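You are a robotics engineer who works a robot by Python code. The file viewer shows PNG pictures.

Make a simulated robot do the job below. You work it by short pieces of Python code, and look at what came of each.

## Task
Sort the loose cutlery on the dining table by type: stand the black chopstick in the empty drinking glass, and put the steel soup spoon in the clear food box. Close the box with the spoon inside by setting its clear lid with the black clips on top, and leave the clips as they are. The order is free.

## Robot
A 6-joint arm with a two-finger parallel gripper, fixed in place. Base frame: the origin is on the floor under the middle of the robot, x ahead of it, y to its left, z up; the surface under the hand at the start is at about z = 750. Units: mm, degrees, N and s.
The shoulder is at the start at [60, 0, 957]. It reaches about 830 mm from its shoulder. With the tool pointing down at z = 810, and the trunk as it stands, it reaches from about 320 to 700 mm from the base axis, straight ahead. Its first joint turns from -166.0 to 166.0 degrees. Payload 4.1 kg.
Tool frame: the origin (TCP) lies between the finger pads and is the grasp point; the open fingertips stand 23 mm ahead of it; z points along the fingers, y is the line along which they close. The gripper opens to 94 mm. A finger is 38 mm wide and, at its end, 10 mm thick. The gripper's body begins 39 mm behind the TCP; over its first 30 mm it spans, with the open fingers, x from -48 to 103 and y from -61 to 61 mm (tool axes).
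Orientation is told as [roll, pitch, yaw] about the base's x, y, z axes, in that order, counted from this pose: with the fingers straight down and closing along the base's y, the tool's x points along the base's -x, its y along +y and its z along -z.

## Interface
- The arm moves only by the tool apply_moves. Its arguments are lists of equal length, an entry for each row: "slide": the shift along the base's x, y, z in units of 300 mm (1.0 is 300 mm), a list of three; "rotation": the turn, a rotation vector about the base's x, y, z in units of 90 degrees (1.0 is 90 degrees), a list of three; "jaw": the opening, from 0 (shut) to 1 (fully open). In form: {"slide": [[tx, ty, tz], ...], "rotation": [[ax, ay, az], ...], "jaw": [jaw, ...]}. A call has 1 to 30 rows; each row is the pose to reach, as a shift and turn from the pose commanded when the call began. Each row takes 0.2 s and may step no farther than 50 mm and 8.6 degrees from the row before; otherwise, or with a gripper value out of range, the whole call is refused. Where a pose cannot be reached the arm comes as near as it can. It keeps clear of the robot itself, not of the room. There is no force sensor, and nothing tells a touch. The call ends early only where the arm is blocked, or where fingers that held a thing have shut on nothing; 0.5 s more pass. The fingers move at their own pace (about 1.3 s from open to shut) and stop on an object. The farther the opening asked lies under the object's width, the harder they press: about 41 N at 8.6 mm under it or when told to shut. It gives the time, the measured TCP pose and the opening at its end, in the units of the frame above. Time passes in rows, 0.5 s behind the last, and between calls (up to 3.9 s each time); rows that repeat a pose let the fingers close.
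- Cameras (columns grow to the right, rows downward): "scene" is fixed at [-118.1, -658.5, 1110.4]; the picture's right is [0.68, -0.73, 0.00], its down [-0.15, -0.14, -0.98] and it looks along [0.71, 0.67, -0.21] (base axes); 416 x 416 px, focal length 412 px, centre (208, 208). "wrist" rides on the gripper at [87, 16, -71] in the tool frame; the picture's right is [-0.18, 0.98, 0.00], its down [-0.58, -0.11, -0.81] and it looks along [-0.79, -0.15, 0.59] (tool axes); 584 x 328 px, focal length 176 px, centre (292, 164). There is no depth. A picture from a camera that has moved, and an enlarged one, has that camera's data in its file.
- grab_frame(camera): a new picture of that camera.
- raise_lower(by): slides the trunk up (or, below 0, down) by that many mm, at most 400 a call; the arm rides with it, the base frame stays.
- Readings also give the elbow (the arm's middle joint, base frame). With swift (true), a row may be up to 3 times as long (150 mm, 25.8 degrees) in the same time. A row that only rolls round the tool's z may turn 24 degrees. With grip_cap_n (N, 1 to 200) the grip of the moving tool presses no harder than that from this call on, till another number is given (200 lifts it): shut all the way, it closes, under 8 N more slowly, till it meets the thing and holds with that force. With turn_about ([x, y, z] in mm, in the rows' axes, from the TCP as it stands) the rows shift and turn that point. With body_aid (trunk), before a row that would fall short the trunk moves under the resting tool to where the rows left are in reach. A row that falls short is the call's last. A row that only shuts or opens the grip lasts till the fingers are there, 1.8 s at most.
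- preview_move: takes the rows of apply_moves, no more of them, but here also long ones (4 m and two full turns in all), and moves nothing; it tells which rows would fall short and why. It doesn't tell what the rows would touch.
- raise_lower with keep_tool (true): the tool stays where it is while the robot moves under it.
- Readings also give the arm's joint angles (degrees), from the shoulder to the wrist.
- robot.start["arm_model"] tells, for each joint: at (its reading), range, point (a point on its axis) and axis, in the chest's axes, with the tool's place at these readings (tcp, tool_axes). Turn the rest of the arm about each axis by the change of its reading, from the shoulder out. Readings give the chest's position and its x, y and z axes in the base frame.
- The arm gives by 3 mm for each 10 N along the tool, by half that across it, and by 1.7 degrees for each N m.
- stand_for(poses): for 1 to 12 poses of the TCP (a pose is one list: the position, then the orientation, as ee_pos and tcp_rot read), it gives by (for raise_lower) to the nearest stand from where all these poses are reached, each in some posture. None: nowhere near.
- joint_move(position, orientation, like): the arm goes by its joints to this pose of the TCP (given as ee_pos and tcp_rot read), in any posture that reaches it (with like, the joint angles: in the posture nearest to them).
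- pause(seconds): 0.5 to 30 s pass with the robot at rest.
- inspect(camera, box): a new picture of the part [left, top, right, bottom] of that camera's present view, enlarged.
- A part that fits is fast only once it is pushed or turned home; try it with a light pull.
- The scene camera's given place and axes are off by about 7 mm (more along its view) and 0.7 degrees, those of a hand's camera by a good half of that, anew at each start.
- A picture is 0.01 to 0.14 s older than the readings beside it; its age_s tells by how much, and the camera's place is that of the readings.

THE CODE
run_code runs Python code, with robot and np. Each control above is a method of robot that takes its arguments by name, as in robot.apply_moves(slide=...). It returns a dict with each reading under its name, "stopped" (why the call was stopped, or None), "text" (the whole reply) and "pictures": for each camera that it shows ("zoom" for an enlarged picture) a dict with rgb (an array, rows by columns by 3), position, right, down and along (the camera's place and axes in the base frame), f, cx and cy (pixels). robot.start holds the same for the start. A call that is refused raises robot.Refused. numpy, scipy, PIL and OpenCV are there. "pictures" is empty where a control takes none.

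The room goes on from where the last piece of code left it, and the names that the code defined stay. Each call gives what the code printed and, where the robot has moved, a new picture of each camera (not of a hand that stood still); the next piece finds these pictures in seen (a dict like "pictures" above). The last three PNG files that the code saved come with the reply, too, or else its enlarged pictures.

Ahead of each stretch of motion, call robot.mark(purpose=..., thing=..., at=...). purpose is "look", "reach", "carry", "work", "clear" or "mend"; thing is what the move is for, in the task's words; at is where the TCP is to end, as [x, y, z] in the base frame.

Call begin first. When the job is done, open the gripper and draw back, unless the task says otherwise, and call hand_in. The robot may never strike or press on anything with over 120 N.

Request:
begin()

```text
The code runs in /workdir/runs/start0.
time_s: 0.0
ee_pos: [392.8, -52.5, 1070.7]
tcp_rot: [0.0, 0.0, 0.0]
opening: 94.0
joint angles: [8.7, -6.7, 0.0, 106.8, 0.0, 79.9, -8.7]
elbow: [56.3, 0.0, 1268.7]
trunk travel left (down, up): [-387.0, 203.0]
chest position: [0.8, -0.1, 956.9]
chest axes: [[1.0, -0.0002, 0.0], [0.0002, 1.0, 0.0], [0.0, 0.0, 1.0]]
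at 0 s; pictures: scene, wrist
```

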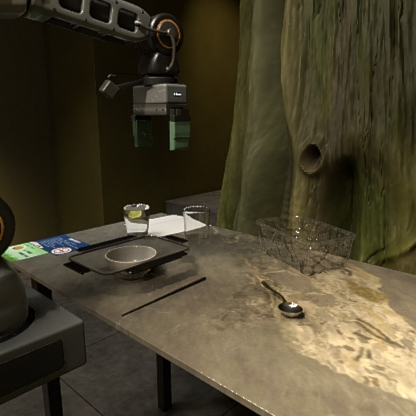

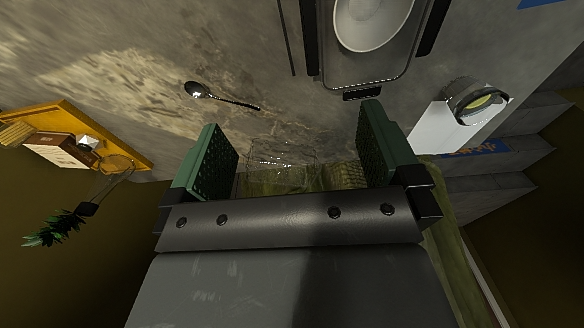

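```python
print(robot.start.keys())
for k,v in robot.start.items():
    if k!='pictures': print(k, v)
for c,p in robot.start['pictures'].items():
    print(c,{k:v for k,v in p.items() if k!='rgb'})
from PIL import Image
def zoom(cam,box,name):
    r=robot.inspect(camera=cam,box=box)
    p=r['pictures']['zoom']
    Image.fromarray(p['rgb']).save(name)
    print(p['rgb'].shape,{k:v for k,v in p.items() if k!='rgb'})
    return p
z1=zoom('scene',[50,190,220,330],'z1.png')
z2=zoom('scene',[230,190,370,330],'z2.png')
z3=zoom('wrist',[260,0,530,170],'z3.png')
```

```text
dict_keys(['stopped', 'text', 'time_s', 'ee_pos', 'tcp_rot', 'opening', 'joint angles', 'elbow', 'trunk travel left (down, up)', 'chest position', 'chest axes', 'pictures', 'arm_model'])
stopped None
text time_s: 0.0
ee_pos: [392.8, -52.5, 1070.7]
tcp_rot: [0.0, 0.0, 0.0]
opening: 94.0
joint angles: [8.7, -6.7, 0.0, 106.8, 0.0, 79.9, -8.7]
elbow: [56.3, 0.0, 1268.7]
trunk travel left (down, up): [-387.0, 203.0]
chest position: [0.8, -0.1, 956.9]
chest axes: [[1.0, -0.0002, 0.0], [0.0002, 1.0, 0.0], [0.0, 0.0, 1.0]]
time_s 0.0
ee_pos [392.8, -52.5, 1070.7]
tcp_rot [0.0, 0.0, 0.0]
opening 94.0
joint angles [8.7, -6.7, 0.0, 106.8, 0.0, 79.9, -8.7]
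elbow [56.3, 0.0, 1268.7]
trunk travel left (down, up) [-387.0, 203.0]
chest position [0.8, -0.1, 956.9]
chest axes [[1.0, -0.0002, 0.0], [0.0002, 1.0, 0.0], [0.0, 0.0, 1.0]]
arm_model {'at': [8.75, -6.71, 0.0, 106.85, 0.0, 79.86, -8.73], 'range': [[-164.0, 164.0], [-84.0, 118.0], [0.0, 0.0], [2.0, 147.0], [-164.0, 164.0], [-115.0, 115.0], [-172.0, 172.0]], 'point': [[60.0, 0.0, -160.8], [60.0, 0.0, 0.1], [49.2, 1.6, 93.1], [59.6, 0.0, 314.3], [170.7, -17.1, 331.0], [393.6, -51.4, 290.7], [393.6, -51.4, 220.7]], 'axis': [[0.0, 0.0, -1.0], [0.1521, 0.9884, 0.0], [0.0, 0.0, 0.0], [0.1521, 0.9884, 0.0], [0.9729, -0.1497, -0.1761], [0.1521, 0.9884, 0.0], [-0.0001, 0.0, -1.0]], 'slides': [False, False, False, False, False, False, False], 'tcp': [393.6, -51.4, 113.7], 'tool_axes': [[-1.0, 0.0003, 0.0001], [0.0003, 1.0, 0.0], [-0.0001, 0.0, -1.0]]}
scene {'position': array([-118.1, -658.5, 1110.4]), 'right': array([ 0.6831, -0.7303,  0.    ]), 'down': array([-0.1522, -0.1423, -0.9781]), 'along': array([ 0.7143,  0.6681, -0.2083]), 'f': 412.2, 'cx': 208.0, 'cy': 208.0, 'age_s': 0.093}
wrist {'position': array([ 305.9,  -36. , 1142.7]), 'right': array([1.847e-01, 9.828e-01, 8.000e-04]), 'down': array([ 0.5815, -0.1099,  0.8061]), 'along': array([ 0.7923, -0.1485, -0.5918]), 'f': 175.8, 'cx': 292.0, 'cy': 164.0, 'age_s': 0.096}
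(416, 416, 3) {'position': array([-118.1, -658.5, 1110.4]), 'right': array([ 0.6831, -0.7303,  0.    ]), 'down': array([-0.1522, -0.1423, -0.9781]), 'along': array([ 0.7143,  0.6681, -0.2083]), 'f': 1008.7, 'cx': 386.6, 'cy': 80.8, 'age_s': 0.093}
(416, 416, 3) {'position': array([-118.1, -658.5, 1110.4]), 'right': array([ 0.6831, -0.7303,  0.    ]), 'down': array([-0.1522, -0.1423, -0.9781]), 'along': array([ 0.7143,  0.6681, -0.2083]), 'f': 1224.8, 'cx': -65.4, 'cy': 53.5, 'age_s': 0.093}
(328, 584, 3) {'position': array([ 305.9,  -36. , 1142.7]), 'right': array([1.847e-01, 9.828e-01, 8.000e-04]), 'down': array([ 0.5815, -0.1099,  0.8061]), 'along': array([ 0.7923, -0.1485, -0.5918]), 'f': 339.1, 'cx': 93.3, 'cy': 316.4, 'age_s': 0.096}
at 0 s; pictures: z1.png, z2.png, z3.png
```

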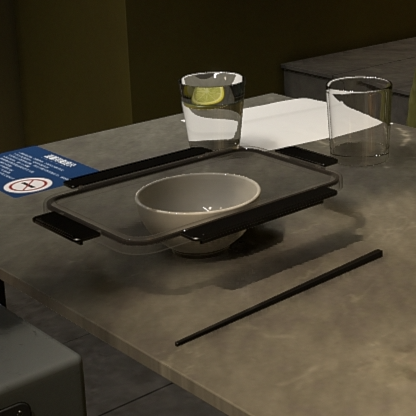

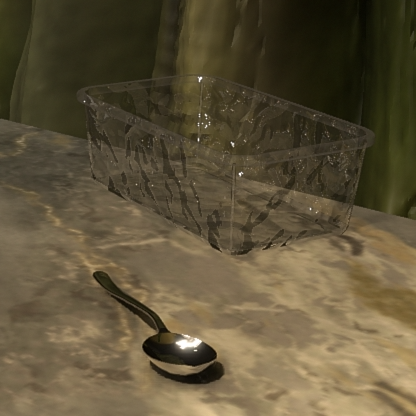

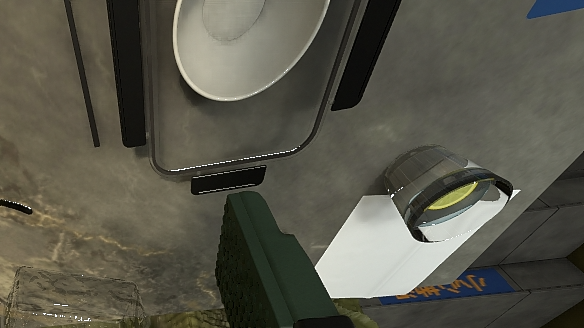

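```python
import cv2
def ray(p,u,v):
    d=p['along']+p['right']*(u-p['cx'])/p['f']+p['down']*(v-p['cy'])/p['f']
    return np.array(p['position'],float),d/np.linalg.norm(d)
def onz(p,u,v,z):
    o,d=ray(p,u,v); return o+d*(z-o[2])/d[2]
def proj(p,X):
    X=np.asarray(X,float)-p['position']
    z=X@p['along']
    return np.stack([p['cx']+p['f']*(X@p['right'])/z,p['cy']+p['f']*(X@p['down'])/z],-1)
def tri(*obs):
    A=np.zeros((3,3));b=np.zeros(3);R=[]
    for p,u,v in obs:
        o,d=ray(p,u,v);M=np.eye(3)-np.outer(d,d);A+=M;b+=M@o;R.append((M,o))
    X=np.linalg.solve(A,b)
    return X,[float(np.linalg.norm(M@(X-o))) for M,o in R]
def zoom(cam,box,name,s=2):
    r=robot.inspect(camera=cam,box=box)
    p=dict(r['pictures']['zoom'])
    p['rgb']=cv2.resize(p['rgb'],None,fx=s,fy=s,interpolation=cv2.INTER_CUBIC)
    p['f']*=s;p['cx']*=s;p['cy']*=s
    Image.fromarray(p['rgb']).save(name)
    return p
np.set_printoptions(precision=1,suppress=True)
S0=robot.start['pictures']['scene'];W0=robot.start['pictures']['wrist']
sa=zoom('scene',[55,215,135,295],'z1.png')
sb=zoom('scene',[120,215,200,295],'z2.png')
sc=zoom('scene',[160,190,230,260],'z3.png')
```

```text
at 0 s; pictures: z1.png, z2.png, z3.png
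```

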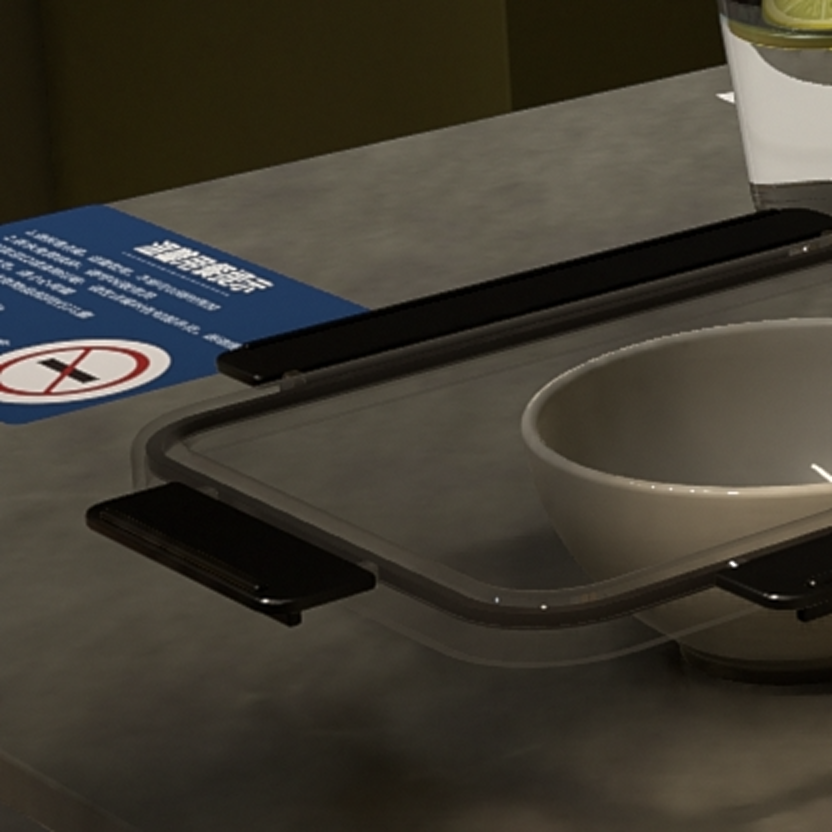

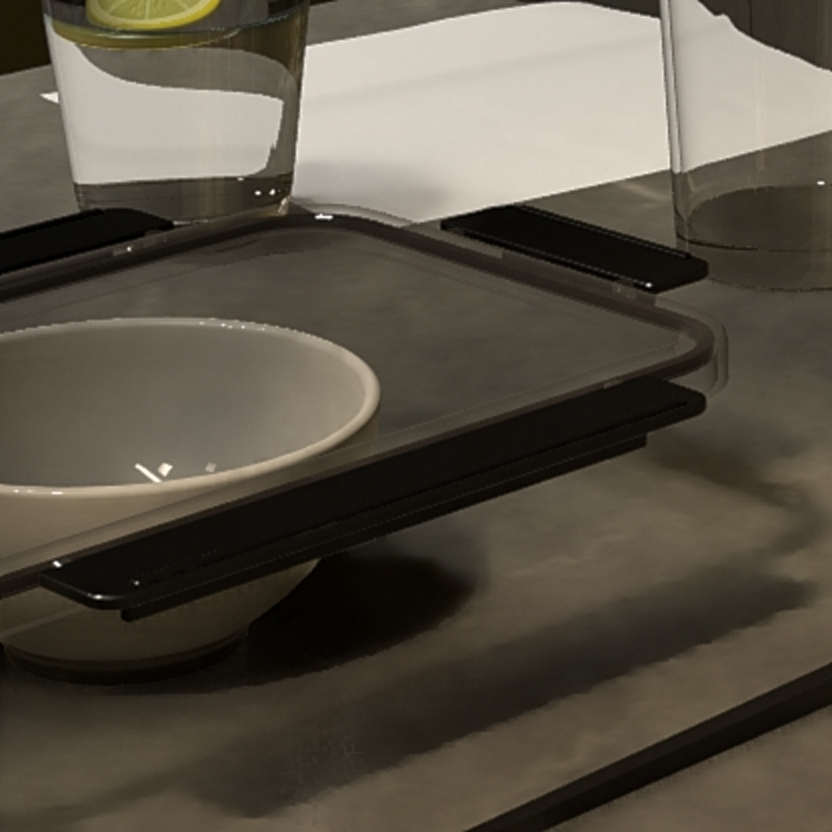

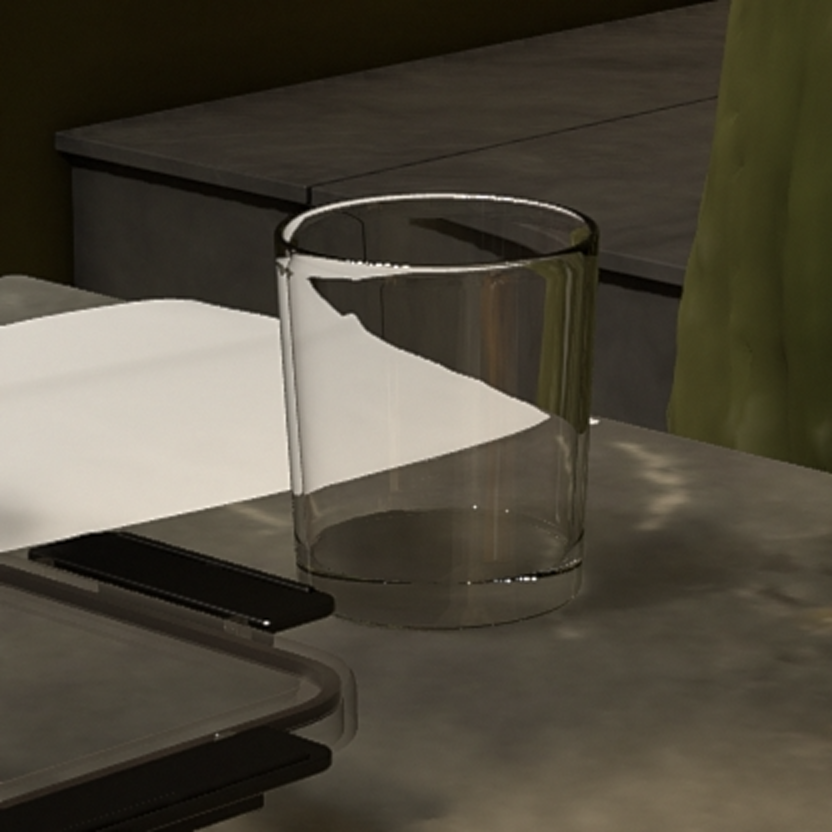

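```python
sd=zoom('scene',[250,190,360,300],'z1.png')
se=zoom('scene',[245,260,315,330],'z2.png')
sf=zoom('scene',[115,250,215,350],'z3.png')
```

```text
at 0 s; pictures: z1.png, z2.png, z3.png
```

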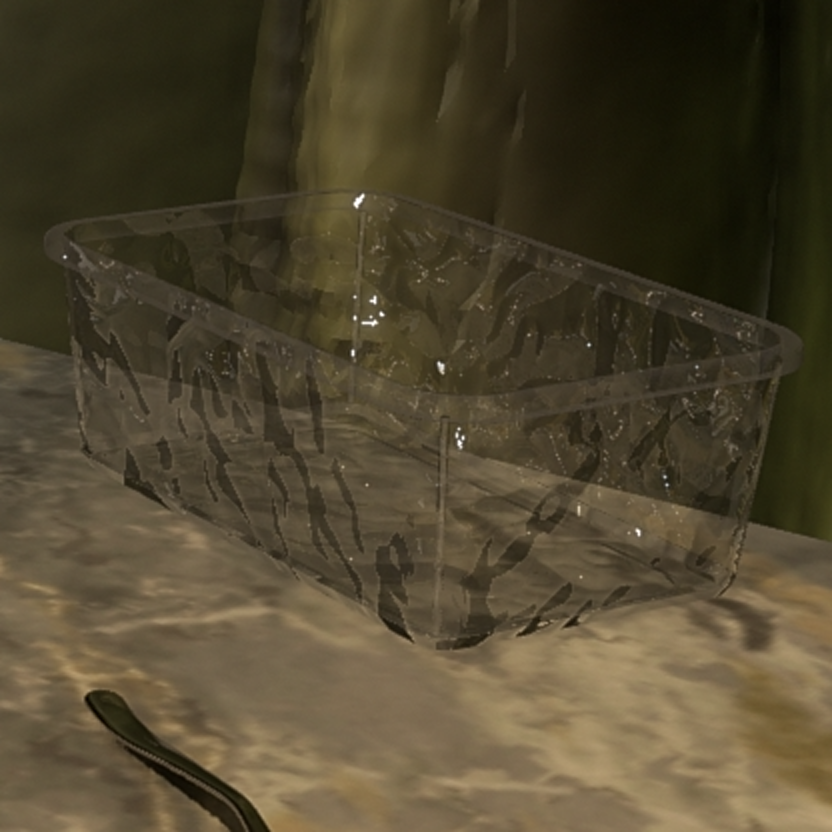

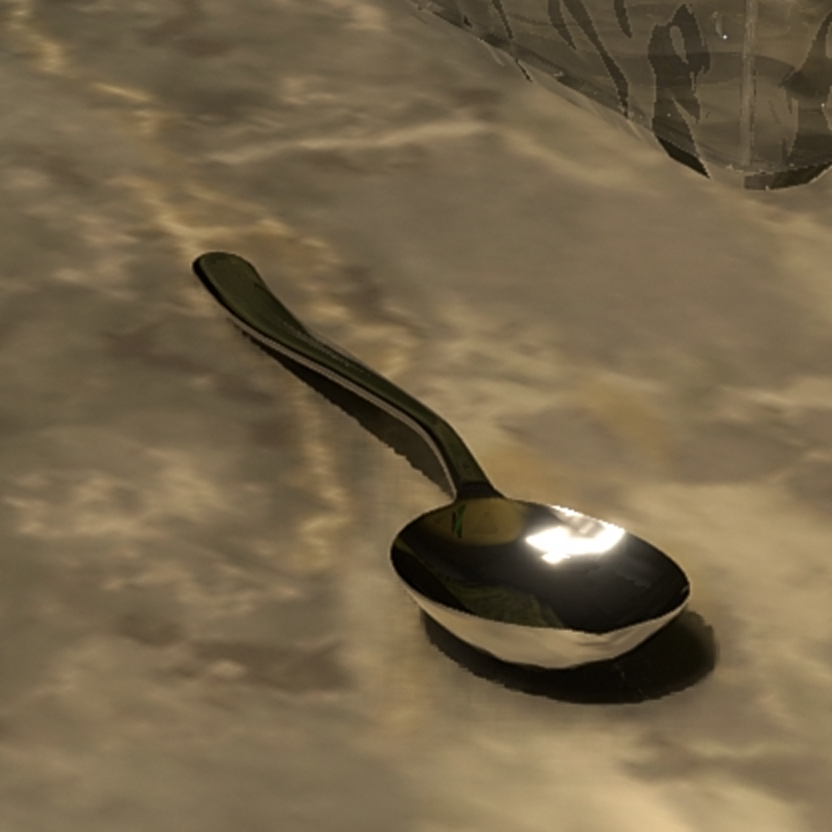

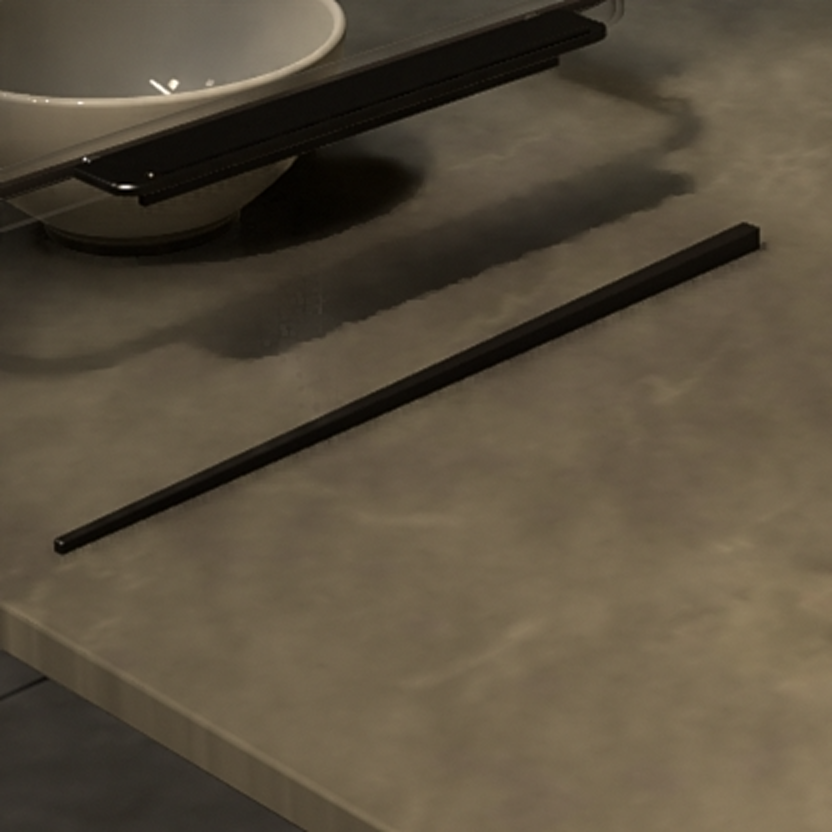

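```python
wa=zoom('wrist',[170,65,280,127],'z1.png')
wb=zoom('wrist',[260,0,460,112],'z2.png')
wc=zoom('wrist',[225,125,365,204],'z3.png')
```

```text
at 0 s; pictures: z1.png, z2.png, z3.png
```

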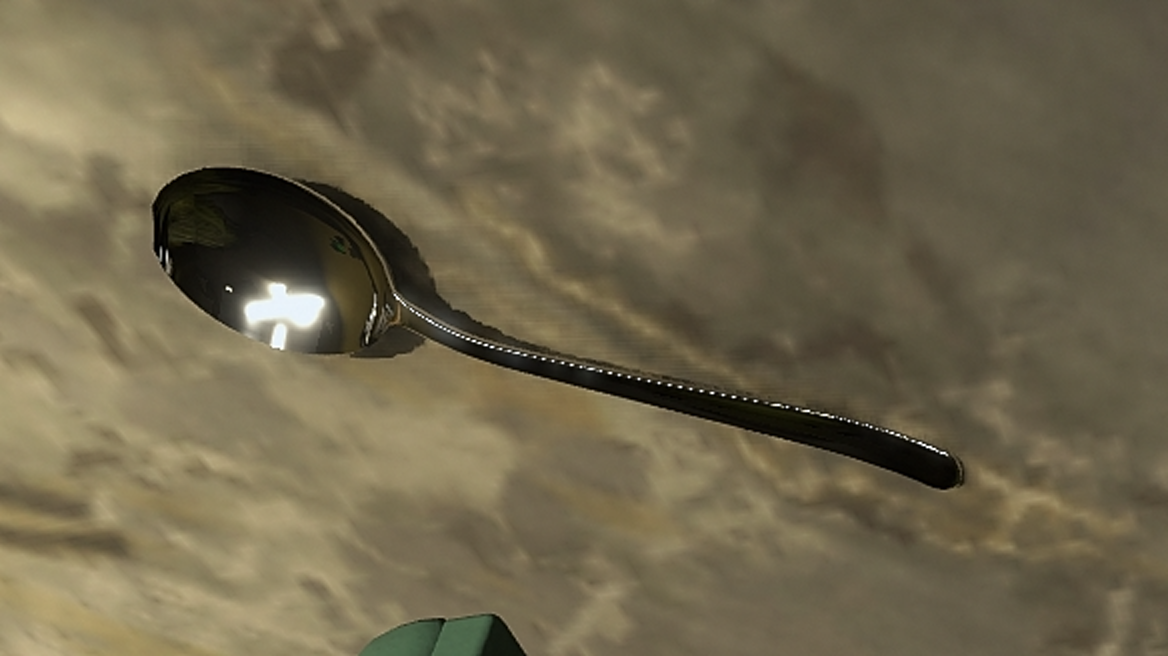

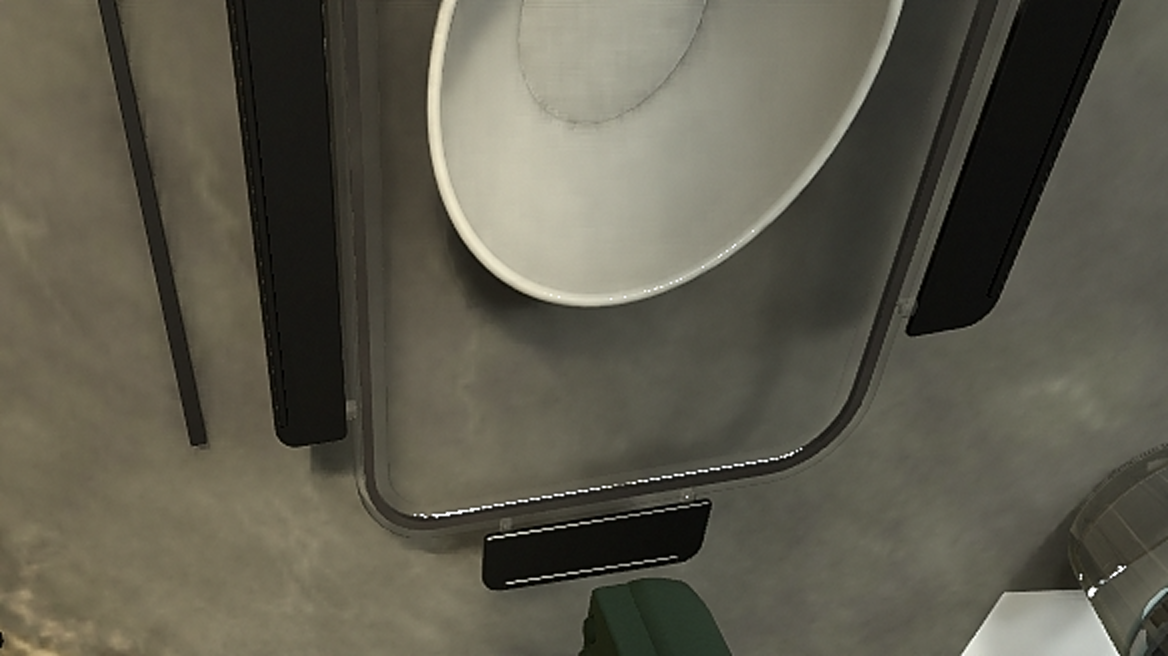

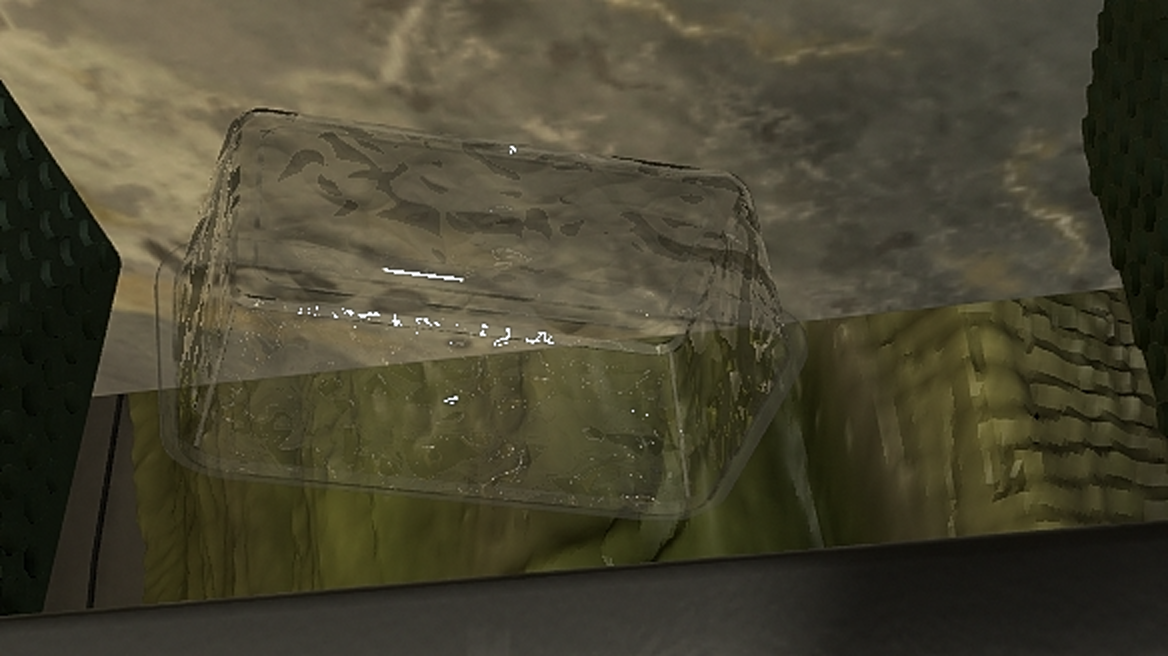

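```python
print('chop thick top', tri((sf,752,226),(wb,198,445)))
print('chop thick z757', onz(sf,752,226,757), onz(wb,198,445,757))
print('chop thin', onz(sf,60,543,754), 'wrist along', onz(wb,107,0,756))
print('spoon handle end', tri((se,212,256),(wa,958,474)))
print('spoon neck', tri((se,478,495),(wa,400,308)))
print('spoon tip', tri((se,610,632),(wa,154,215)))
print('clip R far inner corner', tri((sb,660,378),(wb,346,438)))
print('clip L far inner corner', tri((sb,173,224),(wb,909,335)))
print('clip far, inner -y corner', tri((sb,648,286),(wb,485,537)))
print('clip far, inner +y corner', tri((sb,441,222),(wb,711,501)))
for z in (800,805,810):
    print(z,'near clip', onz(sa,372,572,z),onz(sa,174,483,z),onz(sa,84,512,z),onz(sa,272,605,z))
    print(z,'long clip near', onz(sa,718,571,z),onz(sa,255,378,z))
print('glass bottom front',onz(sc,440,628,750))
print('box bottom', onz(sd,445,650,750),onz(sd,730,592,750),onz(sd,82,455,750))
print('box bottom w', onz(wc,245,108,750),onz(wc,740,172,750))
print('bowl foot', onz(sb,125,682,750))
```

```text
chop thick top (array([497.8, -69.3, 771.8]), [4.257656949714532, 4.257656949714575])
chop thick z757 [531.4 -42.8 757. ] [501.3 -68.1 757. ]
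chop thin [292.  -55.5 754. ] wrist along [373.6 -71.2 756. ]
spoon handle end (array([ 571.1, -170.3,  766.4]), [5.356024789508743, 5.356024789508692])
spoon neck (array([ 500.5, -272.1,  775.9]), [4.992227333195309, 4.992227333195272])
spoon tip (array([ 472.7, -311.8,  775.4]), [6.003168951279985, 6.003168951280034])
clip R far inner corner (array([478.3, -19.8, 824.5]), [5.169814488095476, 5.169814488095374])
clip L far inner corner (array([473.2, 138.9, 830.2]), [2.95474742531483, 2.9547474253150092])
clip far, inner -y corner (array([517.9,  24.3, 827.4]), [4.193804731189437, 4.193804731189689])
clip far, inner +y corner (array([517.1,  94.9, 829.2]), [4.179960877548264, 4.179960877548357])
800 near clip [316.1  87.7 800. ] [316.1 166.9 800. ] [293.7 163.9 800. ] [292.4  85.8 800. ]
800 long clip near [364.5  36.7 800. ] [366.1 220.1 800. ]
805 near clip [309.1  75.7 805. ] [309.1 153.6 805. ] [287.1 150.7 805. ] [285.8  73.8 805. ]
805 long clip near [356.8  25.5 805. ] [358.3 206.  805. ]
810 near clip [302.1  63.6 810. ] [302.1 140.3 810. ] [280.4 137.4 810. ] [279.2  61.8 810. ]
810 long clip near [349.   14.3 810. ] [350.5 191.8 810. ]
glass bottom front [728.2 178.3 750. ]
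box bottom [ 717.1 -204.   750. ] [ 827.4 -246.2  750. ] [801.  -4. 750.]
box bottom w [ 674.  -225.8  750. ] [744.6 -44.8 750. ]
bowl foot [413.8  78.  750. ]
at 0 s; pictures: none, as the robot has not moved
```

```python
sg=zoom('scene',[85,5,235,155],'z1.png')
sh=zoom('scene',[122,78,202,158],'z2.png')
wd=zoom('wrist',[140,85,460,265],'z3.png')
def bright(p,name,g=0.55):
    Image.fromarray((255*(p['rgb']/255.)**g).astype(np.uint8)).save(name)
bright(sg,'z1.png');bright(sh,'z2.png');bright(wd,'z3.png')
```

```text
at 0 s; pictures: z1.png, z2.png, z3.png
```

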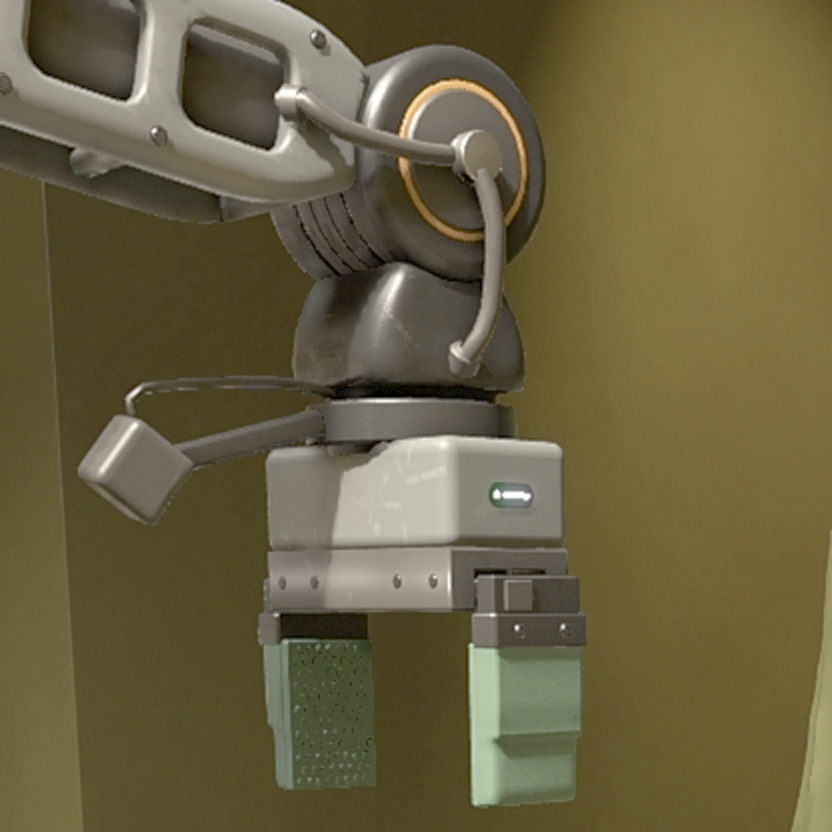

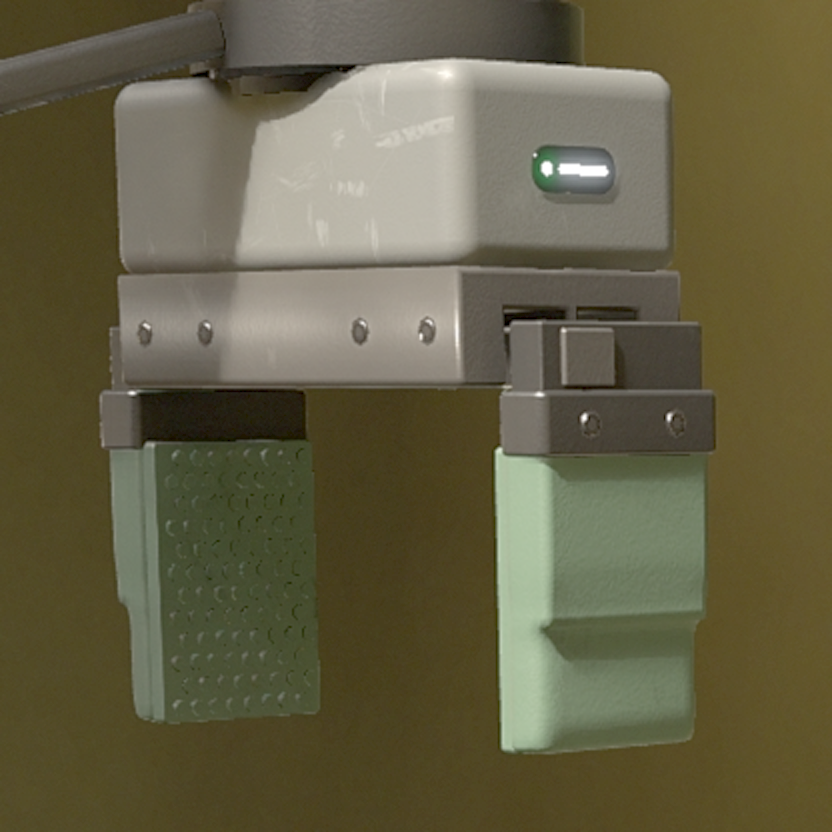

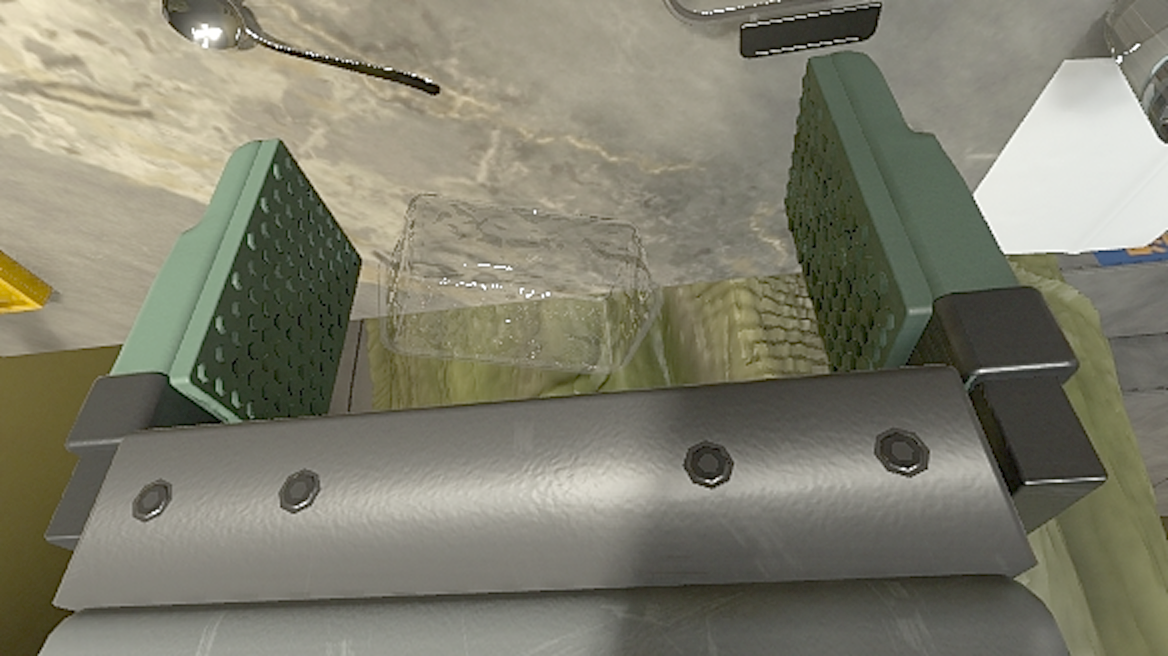

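```python
from scipy.spatial.transform import Rotation as Ro
from scipy.optimize import least_squares
R0=np.diag([-1.,1,-1])
def Rof(rpy): return Ro.from_euler('xyz',rpy,degrees=True).as_matrix()@R0
def rpyof(R): return Ro.from_matrix(R@R0).as_euler('xyz',degrees=True)
P0=np.array(robot.start['ee_pos'])
def T2B(x,P=P0,R=R0): return P+R@np.array(x,float)
for nm,x,us,uw in [('-y,+x tip',(19,-47,23),(501,750),(279,139)),('-y,-x tip',(-19,-47,23),None,(362,261)),('+y,+x tip',(19,47,23),(166,723),(808,58)),('+y,-x tip',(-19,47,23),(320,712),(785,205))]:
    print(nm,proj(sh,T2B(x)),us,proj(wd,T2B(x)),uw)
print(sh['f'],wd['f'])
def onplane(p,u,v,n,d):
    o,r=ray(p,u,v);n=np.array(n,float);return o+r*(d-n@o)/(n@r)
for uv in [(123,435),(955,366),(54,607),(1035,566),(170,378),(910,310)]:
    print(uv,[R0@(onplane(wd,*uv,[1,0,0],P0[0]-x)-P0) for x in (19,22,24)])
for uv in [(122,384),(463,385),(118,275),(461,267),(116,90),(460,60),(501,750),(166,723),(496,450)]:
    print(uv,[R0@(onplane(sh,*uv,[1,0,0],P0[0]-x)-P0) for x in (19,22,24)])
```

```text
-y,+x tip [474.8 811.2] (501, 750) [287.  126.5] (279, 139)
-y,-x tip [635.2 798. ] None [370.9 253.6] (362, 261)
+y,+x tip [140.2 782. ] (166, 723) [812.5  42.4] (808, 58)
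+y,-x tip [299.4 770.8] (320, 712) [788.5 201.3] (785, 205)
4286.8 640.6
(123, 435) [array([ 19. , -54.4, -37.5]), array([ 22. , -51.2, -39. ]), array([ 24. , -49.1, -40. ])]
(955, 366) [array([ 19. ,  47.9, -37.8]), array([ 22. ,  46.5, -39.3]), array([ 24. ,  45.6, -40.3])]
(54, 607) [array([ 19. , -53.9, -58.2]), array([ 22. , -50.8, -58.8]), array([ 24. , -48.7, -59.2])]
(1035, 566) [array([ 19. ,  47.5, -58.1]), array([ 22. ,  46.2, -58.8]), array([ 24. ,  45.2, -59.2])]
(170, 378) [array([ 19. , -50.6, -29.4]), array([ 22. , -47.7, -31.3]), array([ 24. , -45.7, -32.5])]
(910, 310) [array([ 19. ,  45.6, -30.2]), array([ 22. ,  44.4, -32. ]), array([ 24. ,  43.5, -33.2])]
(122, 384) [array([ 19. ,  48.1, -49.6]), array([ 22. ,  44.1, -49.5]), array([ 24. ,  41.4, -49.5])]
(463, 385) [array([ 19. , -46.2, -48.6]), array([ 22. , -49.6, -48.6]), array([ 24. , -51.9, -48.5])]
(118, 275) [array([ 19. ,  48.1, -69. ]), array([ 22. ,  44.1, -68.8]), array([ 24. ,  41.4, -68.7])]
(461, 267) [array([ 19. , -46.3, -67.9]), array([ 22. , -49.8, -67.8]), array([ 24. , -52. , -67.7])]
(116, 90) [array([  19. ,   46.6, -101.4]), array([  22. ,   42.7, -101. ]), array([  24. ,   40. , -100.8])]
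(460, 60) [array([  19. ,  -47.1, -101.3]), array([  22. ,  -50.6, -100.9]), array([  24. ,  -52.8, -100.6])]
(501, 750) [array([ 19. , -54.1,  12.2]), array([ 22. , -57.4,  11.8]), array([ 24. , -59.7,  11.6])]
(166, 723) [array([19. , 38.5, 11.7]), array([22. , 34.6, 11.3]), array([24. , 31.9, 11.1])]
(496, 450) [array([ 19. , -54.3, -37.9]), array([ 22. , -57.6, -37.9]), array([ 24. , -59.9, -37.9])]
at 0 s; pictures: none, as the robot has not moved
```

```python
def tag(p,cam,P=None,R=None):
    p['cam']=cam;p['P']=P;p['R']=R;return p
for p in (S0,sa,sb,sc,sd,se,sf,sg,sh): tag(p,'scene')
for p in (W0,wa,wb,wc,wd): tag(p,'wrist',P0,R0)
CAL=np.zeros(12)
def cor(p,c=None):
    c=CAL if c is None else c
    q=dict(p)
    if p['cam']=='scene':
        dR=Ro.from_rotvec(np.radians(c[3:6])).as_matrix();dt=c[:3]
    else:
        dR=Ro.from_rotvec(p['R']@np.radians(c[9:12])).as_matrix();dt=p['R']@c[6:9]
    q['position']=p['position']+dt
    for k in('right','down','along'): q[k]=dR@p[k]
    return q
KN=[(sh,501,750,T2B((19,-47,23))),(sh,166,723,T2B((19,47,23))),(sh,320,712,T2B((-19,47,23))),
    (wd,279,139,T2B((19,-47,23))),(wd,362,261,T2B((-19,-47,23))),(wd,808,58,T2B((19,47,23))),(wd,786,205,T2B((-19,47,23)))]
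PT={'chop':[(sf,752,226),(wb,198,445)],'sph':[(se,212,256),(wa,958,474)],'spn':[(se,478,495),(wa,400,308)],
'cR':[(sb,660,378),(wb,346,438)],'cL':[(sb,173,224),(wb,909,335)],'cF1':[(sb,648,286),(wb,485,537)],'cF2':[(sb,441,222),(wb,711,501)],
'b1':[(sh,146,332),(wd,902,452)],'b2':[(sh,206,332),(wd,708,464)],'b3':[(sh,360,331),(wd,299,491)],'b4':[(sh,427,330),(wd,152,499)]}
ZP={'chop':(757,3),'sph':(755,4)}
def rres(p,u,v,X,c,smm=0.4,sang=0.001):
    o,d=ray(cor(p,c),u,v);w=X-o;L=w@d;e=w-L*d
    return e/np.hypot(smm,sang*L)
def ctri(*obs,c=None): return tri(*[(cor(p,c),u,v) for p,u,v in obs])
def conz(p,u,v,z): return onz(cor(p),u,v,z)
EXTRA=[]
def BA():
    global CAL
    def f(c):
        r=[c[:3]/7,c[3:6]/0.6,c[6:9]/3.5,c[9:]/0.35]
        for p,u,v,X in KN: r.append(rres(p,u,v,X,c,0.7))
        for k,obs in PT.items():
            X=ctri(*obs,c=c)[0]
            for o in obs: r.append(rres(*o,X,c))
            if k in ZP: r.append([(X[2]-ZP[k][0])/ZP[k][1]])
        for e in EXTRA: r.append(e(c))
        return np.concatenate(r)
    s=least_squares(f,CAL,loss='soft_l1',diff_step=None);CAL=s.x
    print('cal',np.round(CAL,2).tolist(),'cost',s.cost)
    for k,obs in PT.items():
        X,e=ctri(*obs);print(k,X,np.round(e,1))
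BA()
print('box bottom', conz(sd,445,650,750),conz(sd,730,592,750),conz(sd,82,455,750))
print('box bottom w', conz(wc,245,108,750),conz(wc,740,172,750))
print('glass bottom front',conz(sc,440,628,750))
print('chop thin', conz(sf,60,543,754), 'wrist along', conz(wb,107,0,756))
print('table edge',conz(sf,0,603,750),conz(sf,385,830,750))
```

```text
cal [-4.1, 1.73, -3.51, -0.25, 0.54, 0.03, 0.41, 0.89, 2.05, -0.11, -0.09, -0.09] cost 5.708107855994378
chop [499.5 -65.7 758.5] [0.4 0.4]
sph [ 572.9 -168.1  754.4] [0.1 0.1]
spn [ 500.6 -271.1  765.5] [0.1 0.1]
cR [480.5 -15.  811.2] [0.9 0.9]
cL [478.5 151.1 813.1] [0.2 0.2]
cF1 [521.7  30.8 813.1] [0.3 0.3]
cF2 [522.7 104.7 813.2] [0.1 0.1]
b1 [ 366.5  -14.2 1118.3] [0.1 0.1]
b2 [ 366.5  -31.5 1118.1] [0. 0.]
b3 [ 366.6  -73.9 1117.9] [0. 0.]
b4 [ 366.5  -91.3 1117.8] [0.1 0.1]
box bottom [ 679.4 -219.8  750. ] [ 783.6 -261.4  750. ] [756.2 -29.8 750. ]
box bottom w [ 672.8 -222.7  750. ] [743.3 -42.5 750. ]
glass bottom front [686.  144.8 750. ]
chop thin [273.  -71.7 754. ] wrist along [373.5 -69.3 756. ]
table edge [252.8 -78.2 750. ] [ 251.3 -205.3  750. ]
at 0 s; pictures: none, as the robot has not moved
```

```python
def rrect(cx,cy,ang,L,W,r,z,n=12,m=20):
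    pts=[]
    cs=[(L/2-r,W/2-r,0),(-L/2+r,W/2-r,90),(-L/2+r,-W/2+r,180),(L/2-r,-W/2+r,270)]
    for x,y,a in cs:
        for t in np.radians(np.linspace(a,a+90,n)): pts.append((x+r*np.cos(t),y+r*np.sin(t)))
    pts.append(pts[0]);pts=np.array(pts);a=np.radians(ang)
    M=np.array([[np.cos(a),-np.sin(a)],[np.sin(a),np.cos(a)]])
    pts=pts@M.T+[cx,cy]
    return np.c_[pts,np.full(len(pts),z)]
def circ(cx,cy,r,z,n=80):
    t=np.linspace(0,2*np.pi,n);return np.c_[cx+r*np.cos(t),cy+r*np.sin(t),np.full(n,z)]
def pdist(uv,poly):
    a=poly[:-1];b=poly[1:];d=b-a
    t=np.clip(((uv-a)*d).sum(1)/((d*d).sum(1)+1e-12),0,1)
    e=np.linalg.norm(a+d*t[:,None]-uv,axis=1);i=e.argmin()
    w=uv-a[i]
    return e[i]*np.sign(d[i,0]*w[1]-d[i,1]*w[0])
def cres(p,pts,curve,c=None):
    q=cor(p,c);pl=proj(q,curve);sc_=np.mean((curve-q['position'])@q['along'])/q['f']
    return np.array([pdist(np.array(u,float),pl)*sc_ for u in pts])
def over(p,curves,name,g=0.7):
    im=(255*(p['rgb']/255.)**g).astype(np.uint8).copy()
    cols=[(255,0,0),(0,255,0),(0,160,255),(255,255,0),(255,0,255)]
    for i,cv in enumerate(curves):
        cv2.polylines(im,[np.round(proj(cor(p),cv)*8).astype(np.int32)],False,cols[i%5],1,cv2.LINE_AA,3)
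    Image.fromarray(im).save(name)
BOXO=[(sd,[(60,224),(200,205),(340,190),(400,197),(600,263),(780,326),(44,238),(802,343)]),
      (wc,[(200,474),(400,497),(650,519),(156,290),(160,440),(803,370),(725,495)])]
s=least_squares(lambda x:np.concatenate([cres(p,u,rrect(*x)) for p,u in BOXO]+[[(x[5]-20)/10]]),[760,-155,69,225,145,20,825])
BOX=s.x;print(BOX,s.fun)
over(sd,[rrect(*BOX)],'z1.png');over(wc,[rrect(*BOX)],'z2.png')
GT=[(274,240),(600,236),(437,192),(437,274),(320,207),(560,205)];GB=[(440,628),(360,621),(520,622),(570,607)]
s=least_squares(lambda x:np.r_[cres(sc,GT,circ(x[0],x[1],x[2],x[3])),cres(sc,GB,circ(x[0],x[1],x[4],750)),cres(sc,[(296,560),(583,556)],circ(x[0],x[1],x[4]+0.5,761))],[710,170,40,840,35])
GL=s.x;print(GL,s.fun)
over(sc,[circ(*GL[:4]),circ(GL[0],GL[1],GL[4],750)],'z3.png')
z=813
print('near clip', conz(sa,372,572,z),conz(sa,174,483,z),conz(sa,84,512,z),conz(sa,272,605,z))
print('long clip near', conz(sa,718,571,z),conz(sa,255,378,z))
print('-y clip outer', conz(wb,227,0,z),conz(wb,275,430,z),'inner',conz(wb,324,0,z),conz(wb,346,436,z))
print('+y clip outer', conz(wb,1119,0,z),conz(wb,995,310,z),'inner',conz(wb,1019,0,z),conz(wb,907,330,z))
print('far clip outer', conz(wb,495,590,z),conz(wb,685,562,z))
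```

```text
[ 758.2 -152.8   67.7  232.5  151.7   24.5  836.4] [-0.1  0.2 -0.  -0.4  0.2 -0.1  0.  -0.1  0.1  0.6 -0.4  0.1 -0.   0.4
 -0.4  0.5]
[713.2 171.5  41.1 840.1  38.4] [-0.2 -0.4  0.8  1.2 -0.1  0.2 -0.  -0.4  0.3  0.2  0.1 -0.2]
near clip [276.3  32.3 813. ] [275.9 104.7 813. ] [255.5 102.5 813. ] [254.7  31.1 813. ]
long clip near [320.9 -15.3 813. ] [321.1 152.2 813. ]
-y clip outer [368.7 -36.2 813. ] [471.9 -36.7 813. ] inner [372.9 -13.5 813. ] [478.  -14.6 813. ]
+y clip outer [407.7 172.6 813. ] [476.1 173.2 813. ] inner [403.3 149.1 813. ] [477.2 150.  813. ]
far clip outer [544.2  35.2 813. ] [545.1 100.9 813. ]
at 0 s; pictures: z1.png, z2.png, z3.png
```

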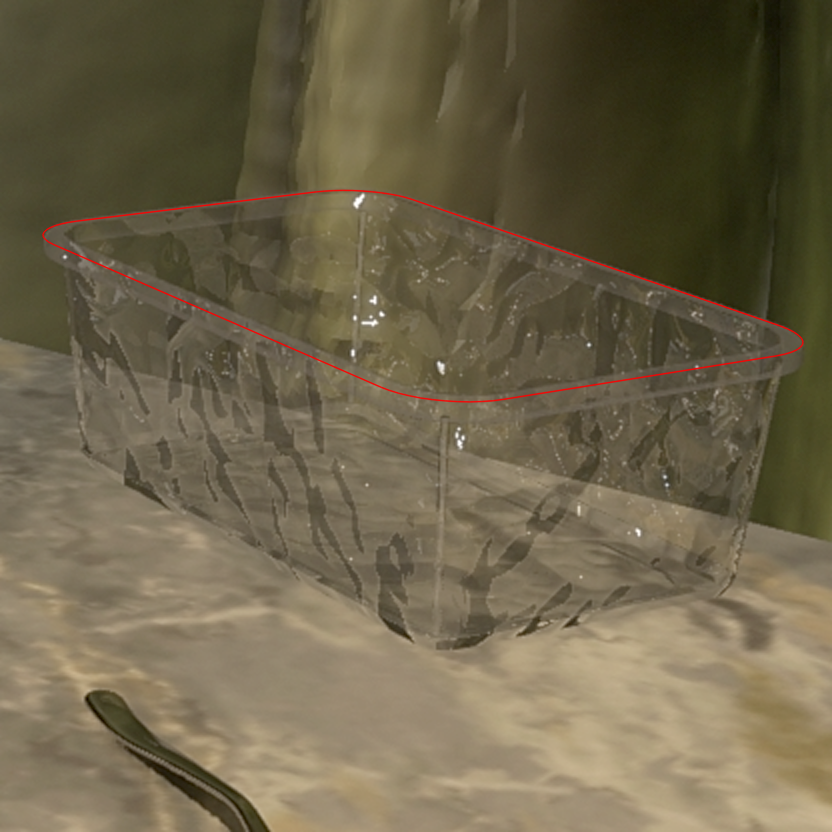

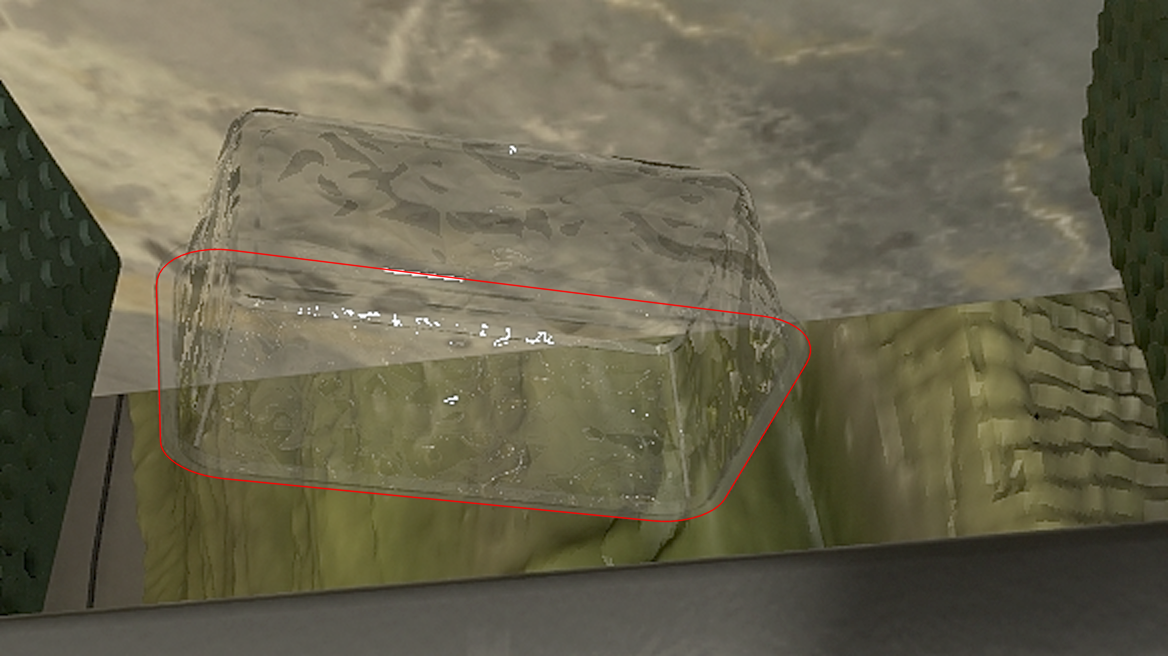

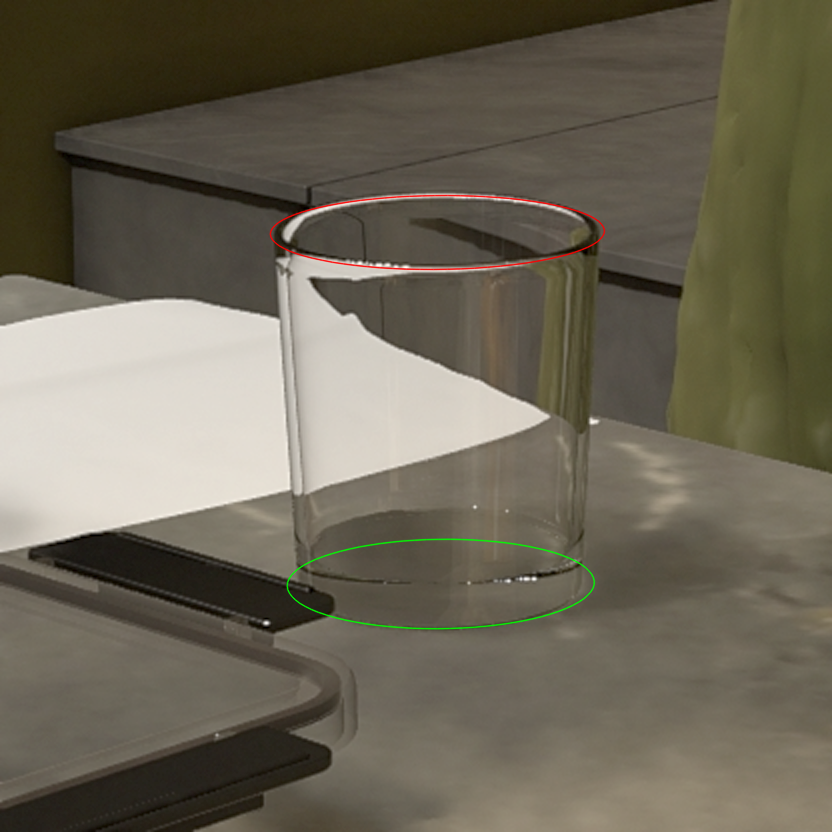

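```python
from scipy.optimize import minimize
AM=robot.start['arm_model']
def fk(q,chest=np.array([0.8,-0.1,956.9]),full=False):
    R=np.eye(3);t=np.zeros(3);pts=[]
    for i in range(7):
        a=np.array(AM['axis'][i]);p=np.array(AM['point'][i])
        pts.append((R@p+t+chest,R@a))
        if not a.any(): continue
        Ri=Ro.from_rotvec(a/np.linalg.norm(a)*np.radians(q[i]-AM['at'][i])).as_matrix()
        t=t+R@(p-Ri@p);R=R@Ri
    o=(R@np.array(AM['tcp'])+t+chest,R@np.array(AM['tool_axes']).T)
    return o+(pts,) if full else o
def ik(P,R,q0,chest=np.array([0.8,-0.1,956.9])):
    def f(x):
        p,r=fk(np.insert(x,2,0),chest);return np.r_[p-P,200*Ro.from_matrix(r@R.T).as_rotvec()]
    s=least_squares(f,np.delete(np.array(q0,float),2));return np.insert(s.x,2,0),np.linalg.norm(s.fun)
def boxpts(x0,x1,y0,y1,z0,z1,n=9):
    return np.array([(x,y,z) for x in np.linspace(x0,x1,n) for y in np.linspace(y0,y1,n) for z in np.linspace(z0,z1,n) if (x in(x0,x1))+(y in(y0,y1))+(z in(z0,z1))>=2])
GP=np.vstack([boxpts(-19,19,-25,25,-39,23),boxpts(-22,22,-49,49,-91,-39),boxpts(-35,35,-35,35,-150,-92),boxpts(70,105,0,33,-95,-54)])
def box_clear(X):
    a=np.radians(BOX[2]);d=X[:,:2]-BOX[:2]
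    u=np.abs(d@[np.cos(a),np.sin(a)]);v=np.abs(d@[-np.sin(a),np.cos(a)]);z=X[:,2]
    ins=4+(836.4-np.minimum(z,836.4))*0.09
    qx=u-(116-ins-20);qy=v-(76-ins-20)
    sd_=np.hypot(np.maximum(qx,0),np.maximum(qy,0))+np.minimum(np.maximum(qx,qy),0)-20
    return np.hypot(np.abs(sd_),np.maximum(z-832.4,0))-4, sd_
# spoon frame: s from neck toward the handle end
SP=np.array([(-52,0,13),(-42,15,13),(-42,-15,13),(-25,20,13),(-25,-20,13),(-25,0,0),(0,0,13),(25,0,17),(126,5,1),(126,-5,1)],float)
def grasp_in_spoon(s,pitch,flip):
    R=Ro.from_euler('y',-pitch,degrees=True).as_matrix()@Rof([0,0,180*flip])
    h=2+23*np.cos(np.radians(pitch))+19*abs(np.sin(np.radians(pitch)))
    return np.array([s-(h-14)*np.tan(np.radians(pitch)),0,h]),R
def place(x,pitch,flip,s=32):
    Rs=Ro.from_euler('xyz',x[3:6],degrees=True).as_matrix();g,Rg=grasp_in_spoon(s,pitch,flip)
    return x[:3]+Rs@g,Rs@Rg,SP@Rs.T+x[:3]
for pitch,flip in [(0,0),(0,1),(15,1),(25,1),(35,1),(45,1)]:
    def con(x):
        P,R,S=place(x,pitch,flip);G=GP@R.T+P
        c,sd_=box_clear(G)
        c=np.where((sd_>0)&(G[:,2]<836),-np.minimum(sd_,836-G[:,2])-4,c)
        return np.r_[c-6,-box_clear(S)[1]-4-4,S[:,2]-755,638-np.linalg.norm(P-177*R[:,2]-[60.8,0,957])]
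    best=None
    for yaw in (40,55,68):
        r=minimize(lambda x:place(x,pitch,flip)[2][[5,5,8,9],2].mean()+0.002*x[3]**2,[730,-165,810,0,0,yaw],constraints={'type':'ineq','fun':con},method='SLSQP',options={'maxiter':200})
        if con(r.x).min()>-0.5 and (best is None or r.fun<best.fun): best=r
    if best is None: print(pitch,flip,None);continue
    P,R,S=place(best.x,pitch,flip);print(pitch,flip,best.x,'bowl z',S[5,2].round(),'handle z',S[8,2].round(),P,rpyof(R))
```

```text
0 0 [ 716.7 -188.5  788.5  -14.3   -0.    67.7] bowl z 788.0 handle z 788.0 [ 723.1 -156.5  812.7] [-14.3  -0.   67.7]
0 1 [ 716.7 -188.5  788.5  -14.3    0.    67.7] bowl z 788.0 handle z 788.0 [ 723.1 -156.5  812.7] [  14.3   -0.  -112.3]
15 1 [ 713.1 -194.2  792.2  -14.5   14.5   64. ] bowl z 799.0 handle z 760.0 [ 721.5 -160.3  812.5] [  14.    -0.  -112.3]
25 1 [ 710.8 -195.2  792.9  -13.2   17.4   62.5] bowl z 800.0 handle z 755.0 [ 719.3 -163.5  814.4] [  12.7    7.  -112. ]
35 1 [ 704.7 -196.2  792.3   -8.8   17.3   46.5] bowl z 800.0 handle z 755.0 [ 720.5 -172.6  816.4] [   8.8   17.3 -128.2]
45 1 [ 707.6 -201.5  791.4   -0.9   17.2   31.3] bowl z 799.0 handle z 755.0 [ 727.1 -189.1  817.5] [   1.    27.8 -148. ]
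at 0 s; pictures: none, as the robot has not moved
```

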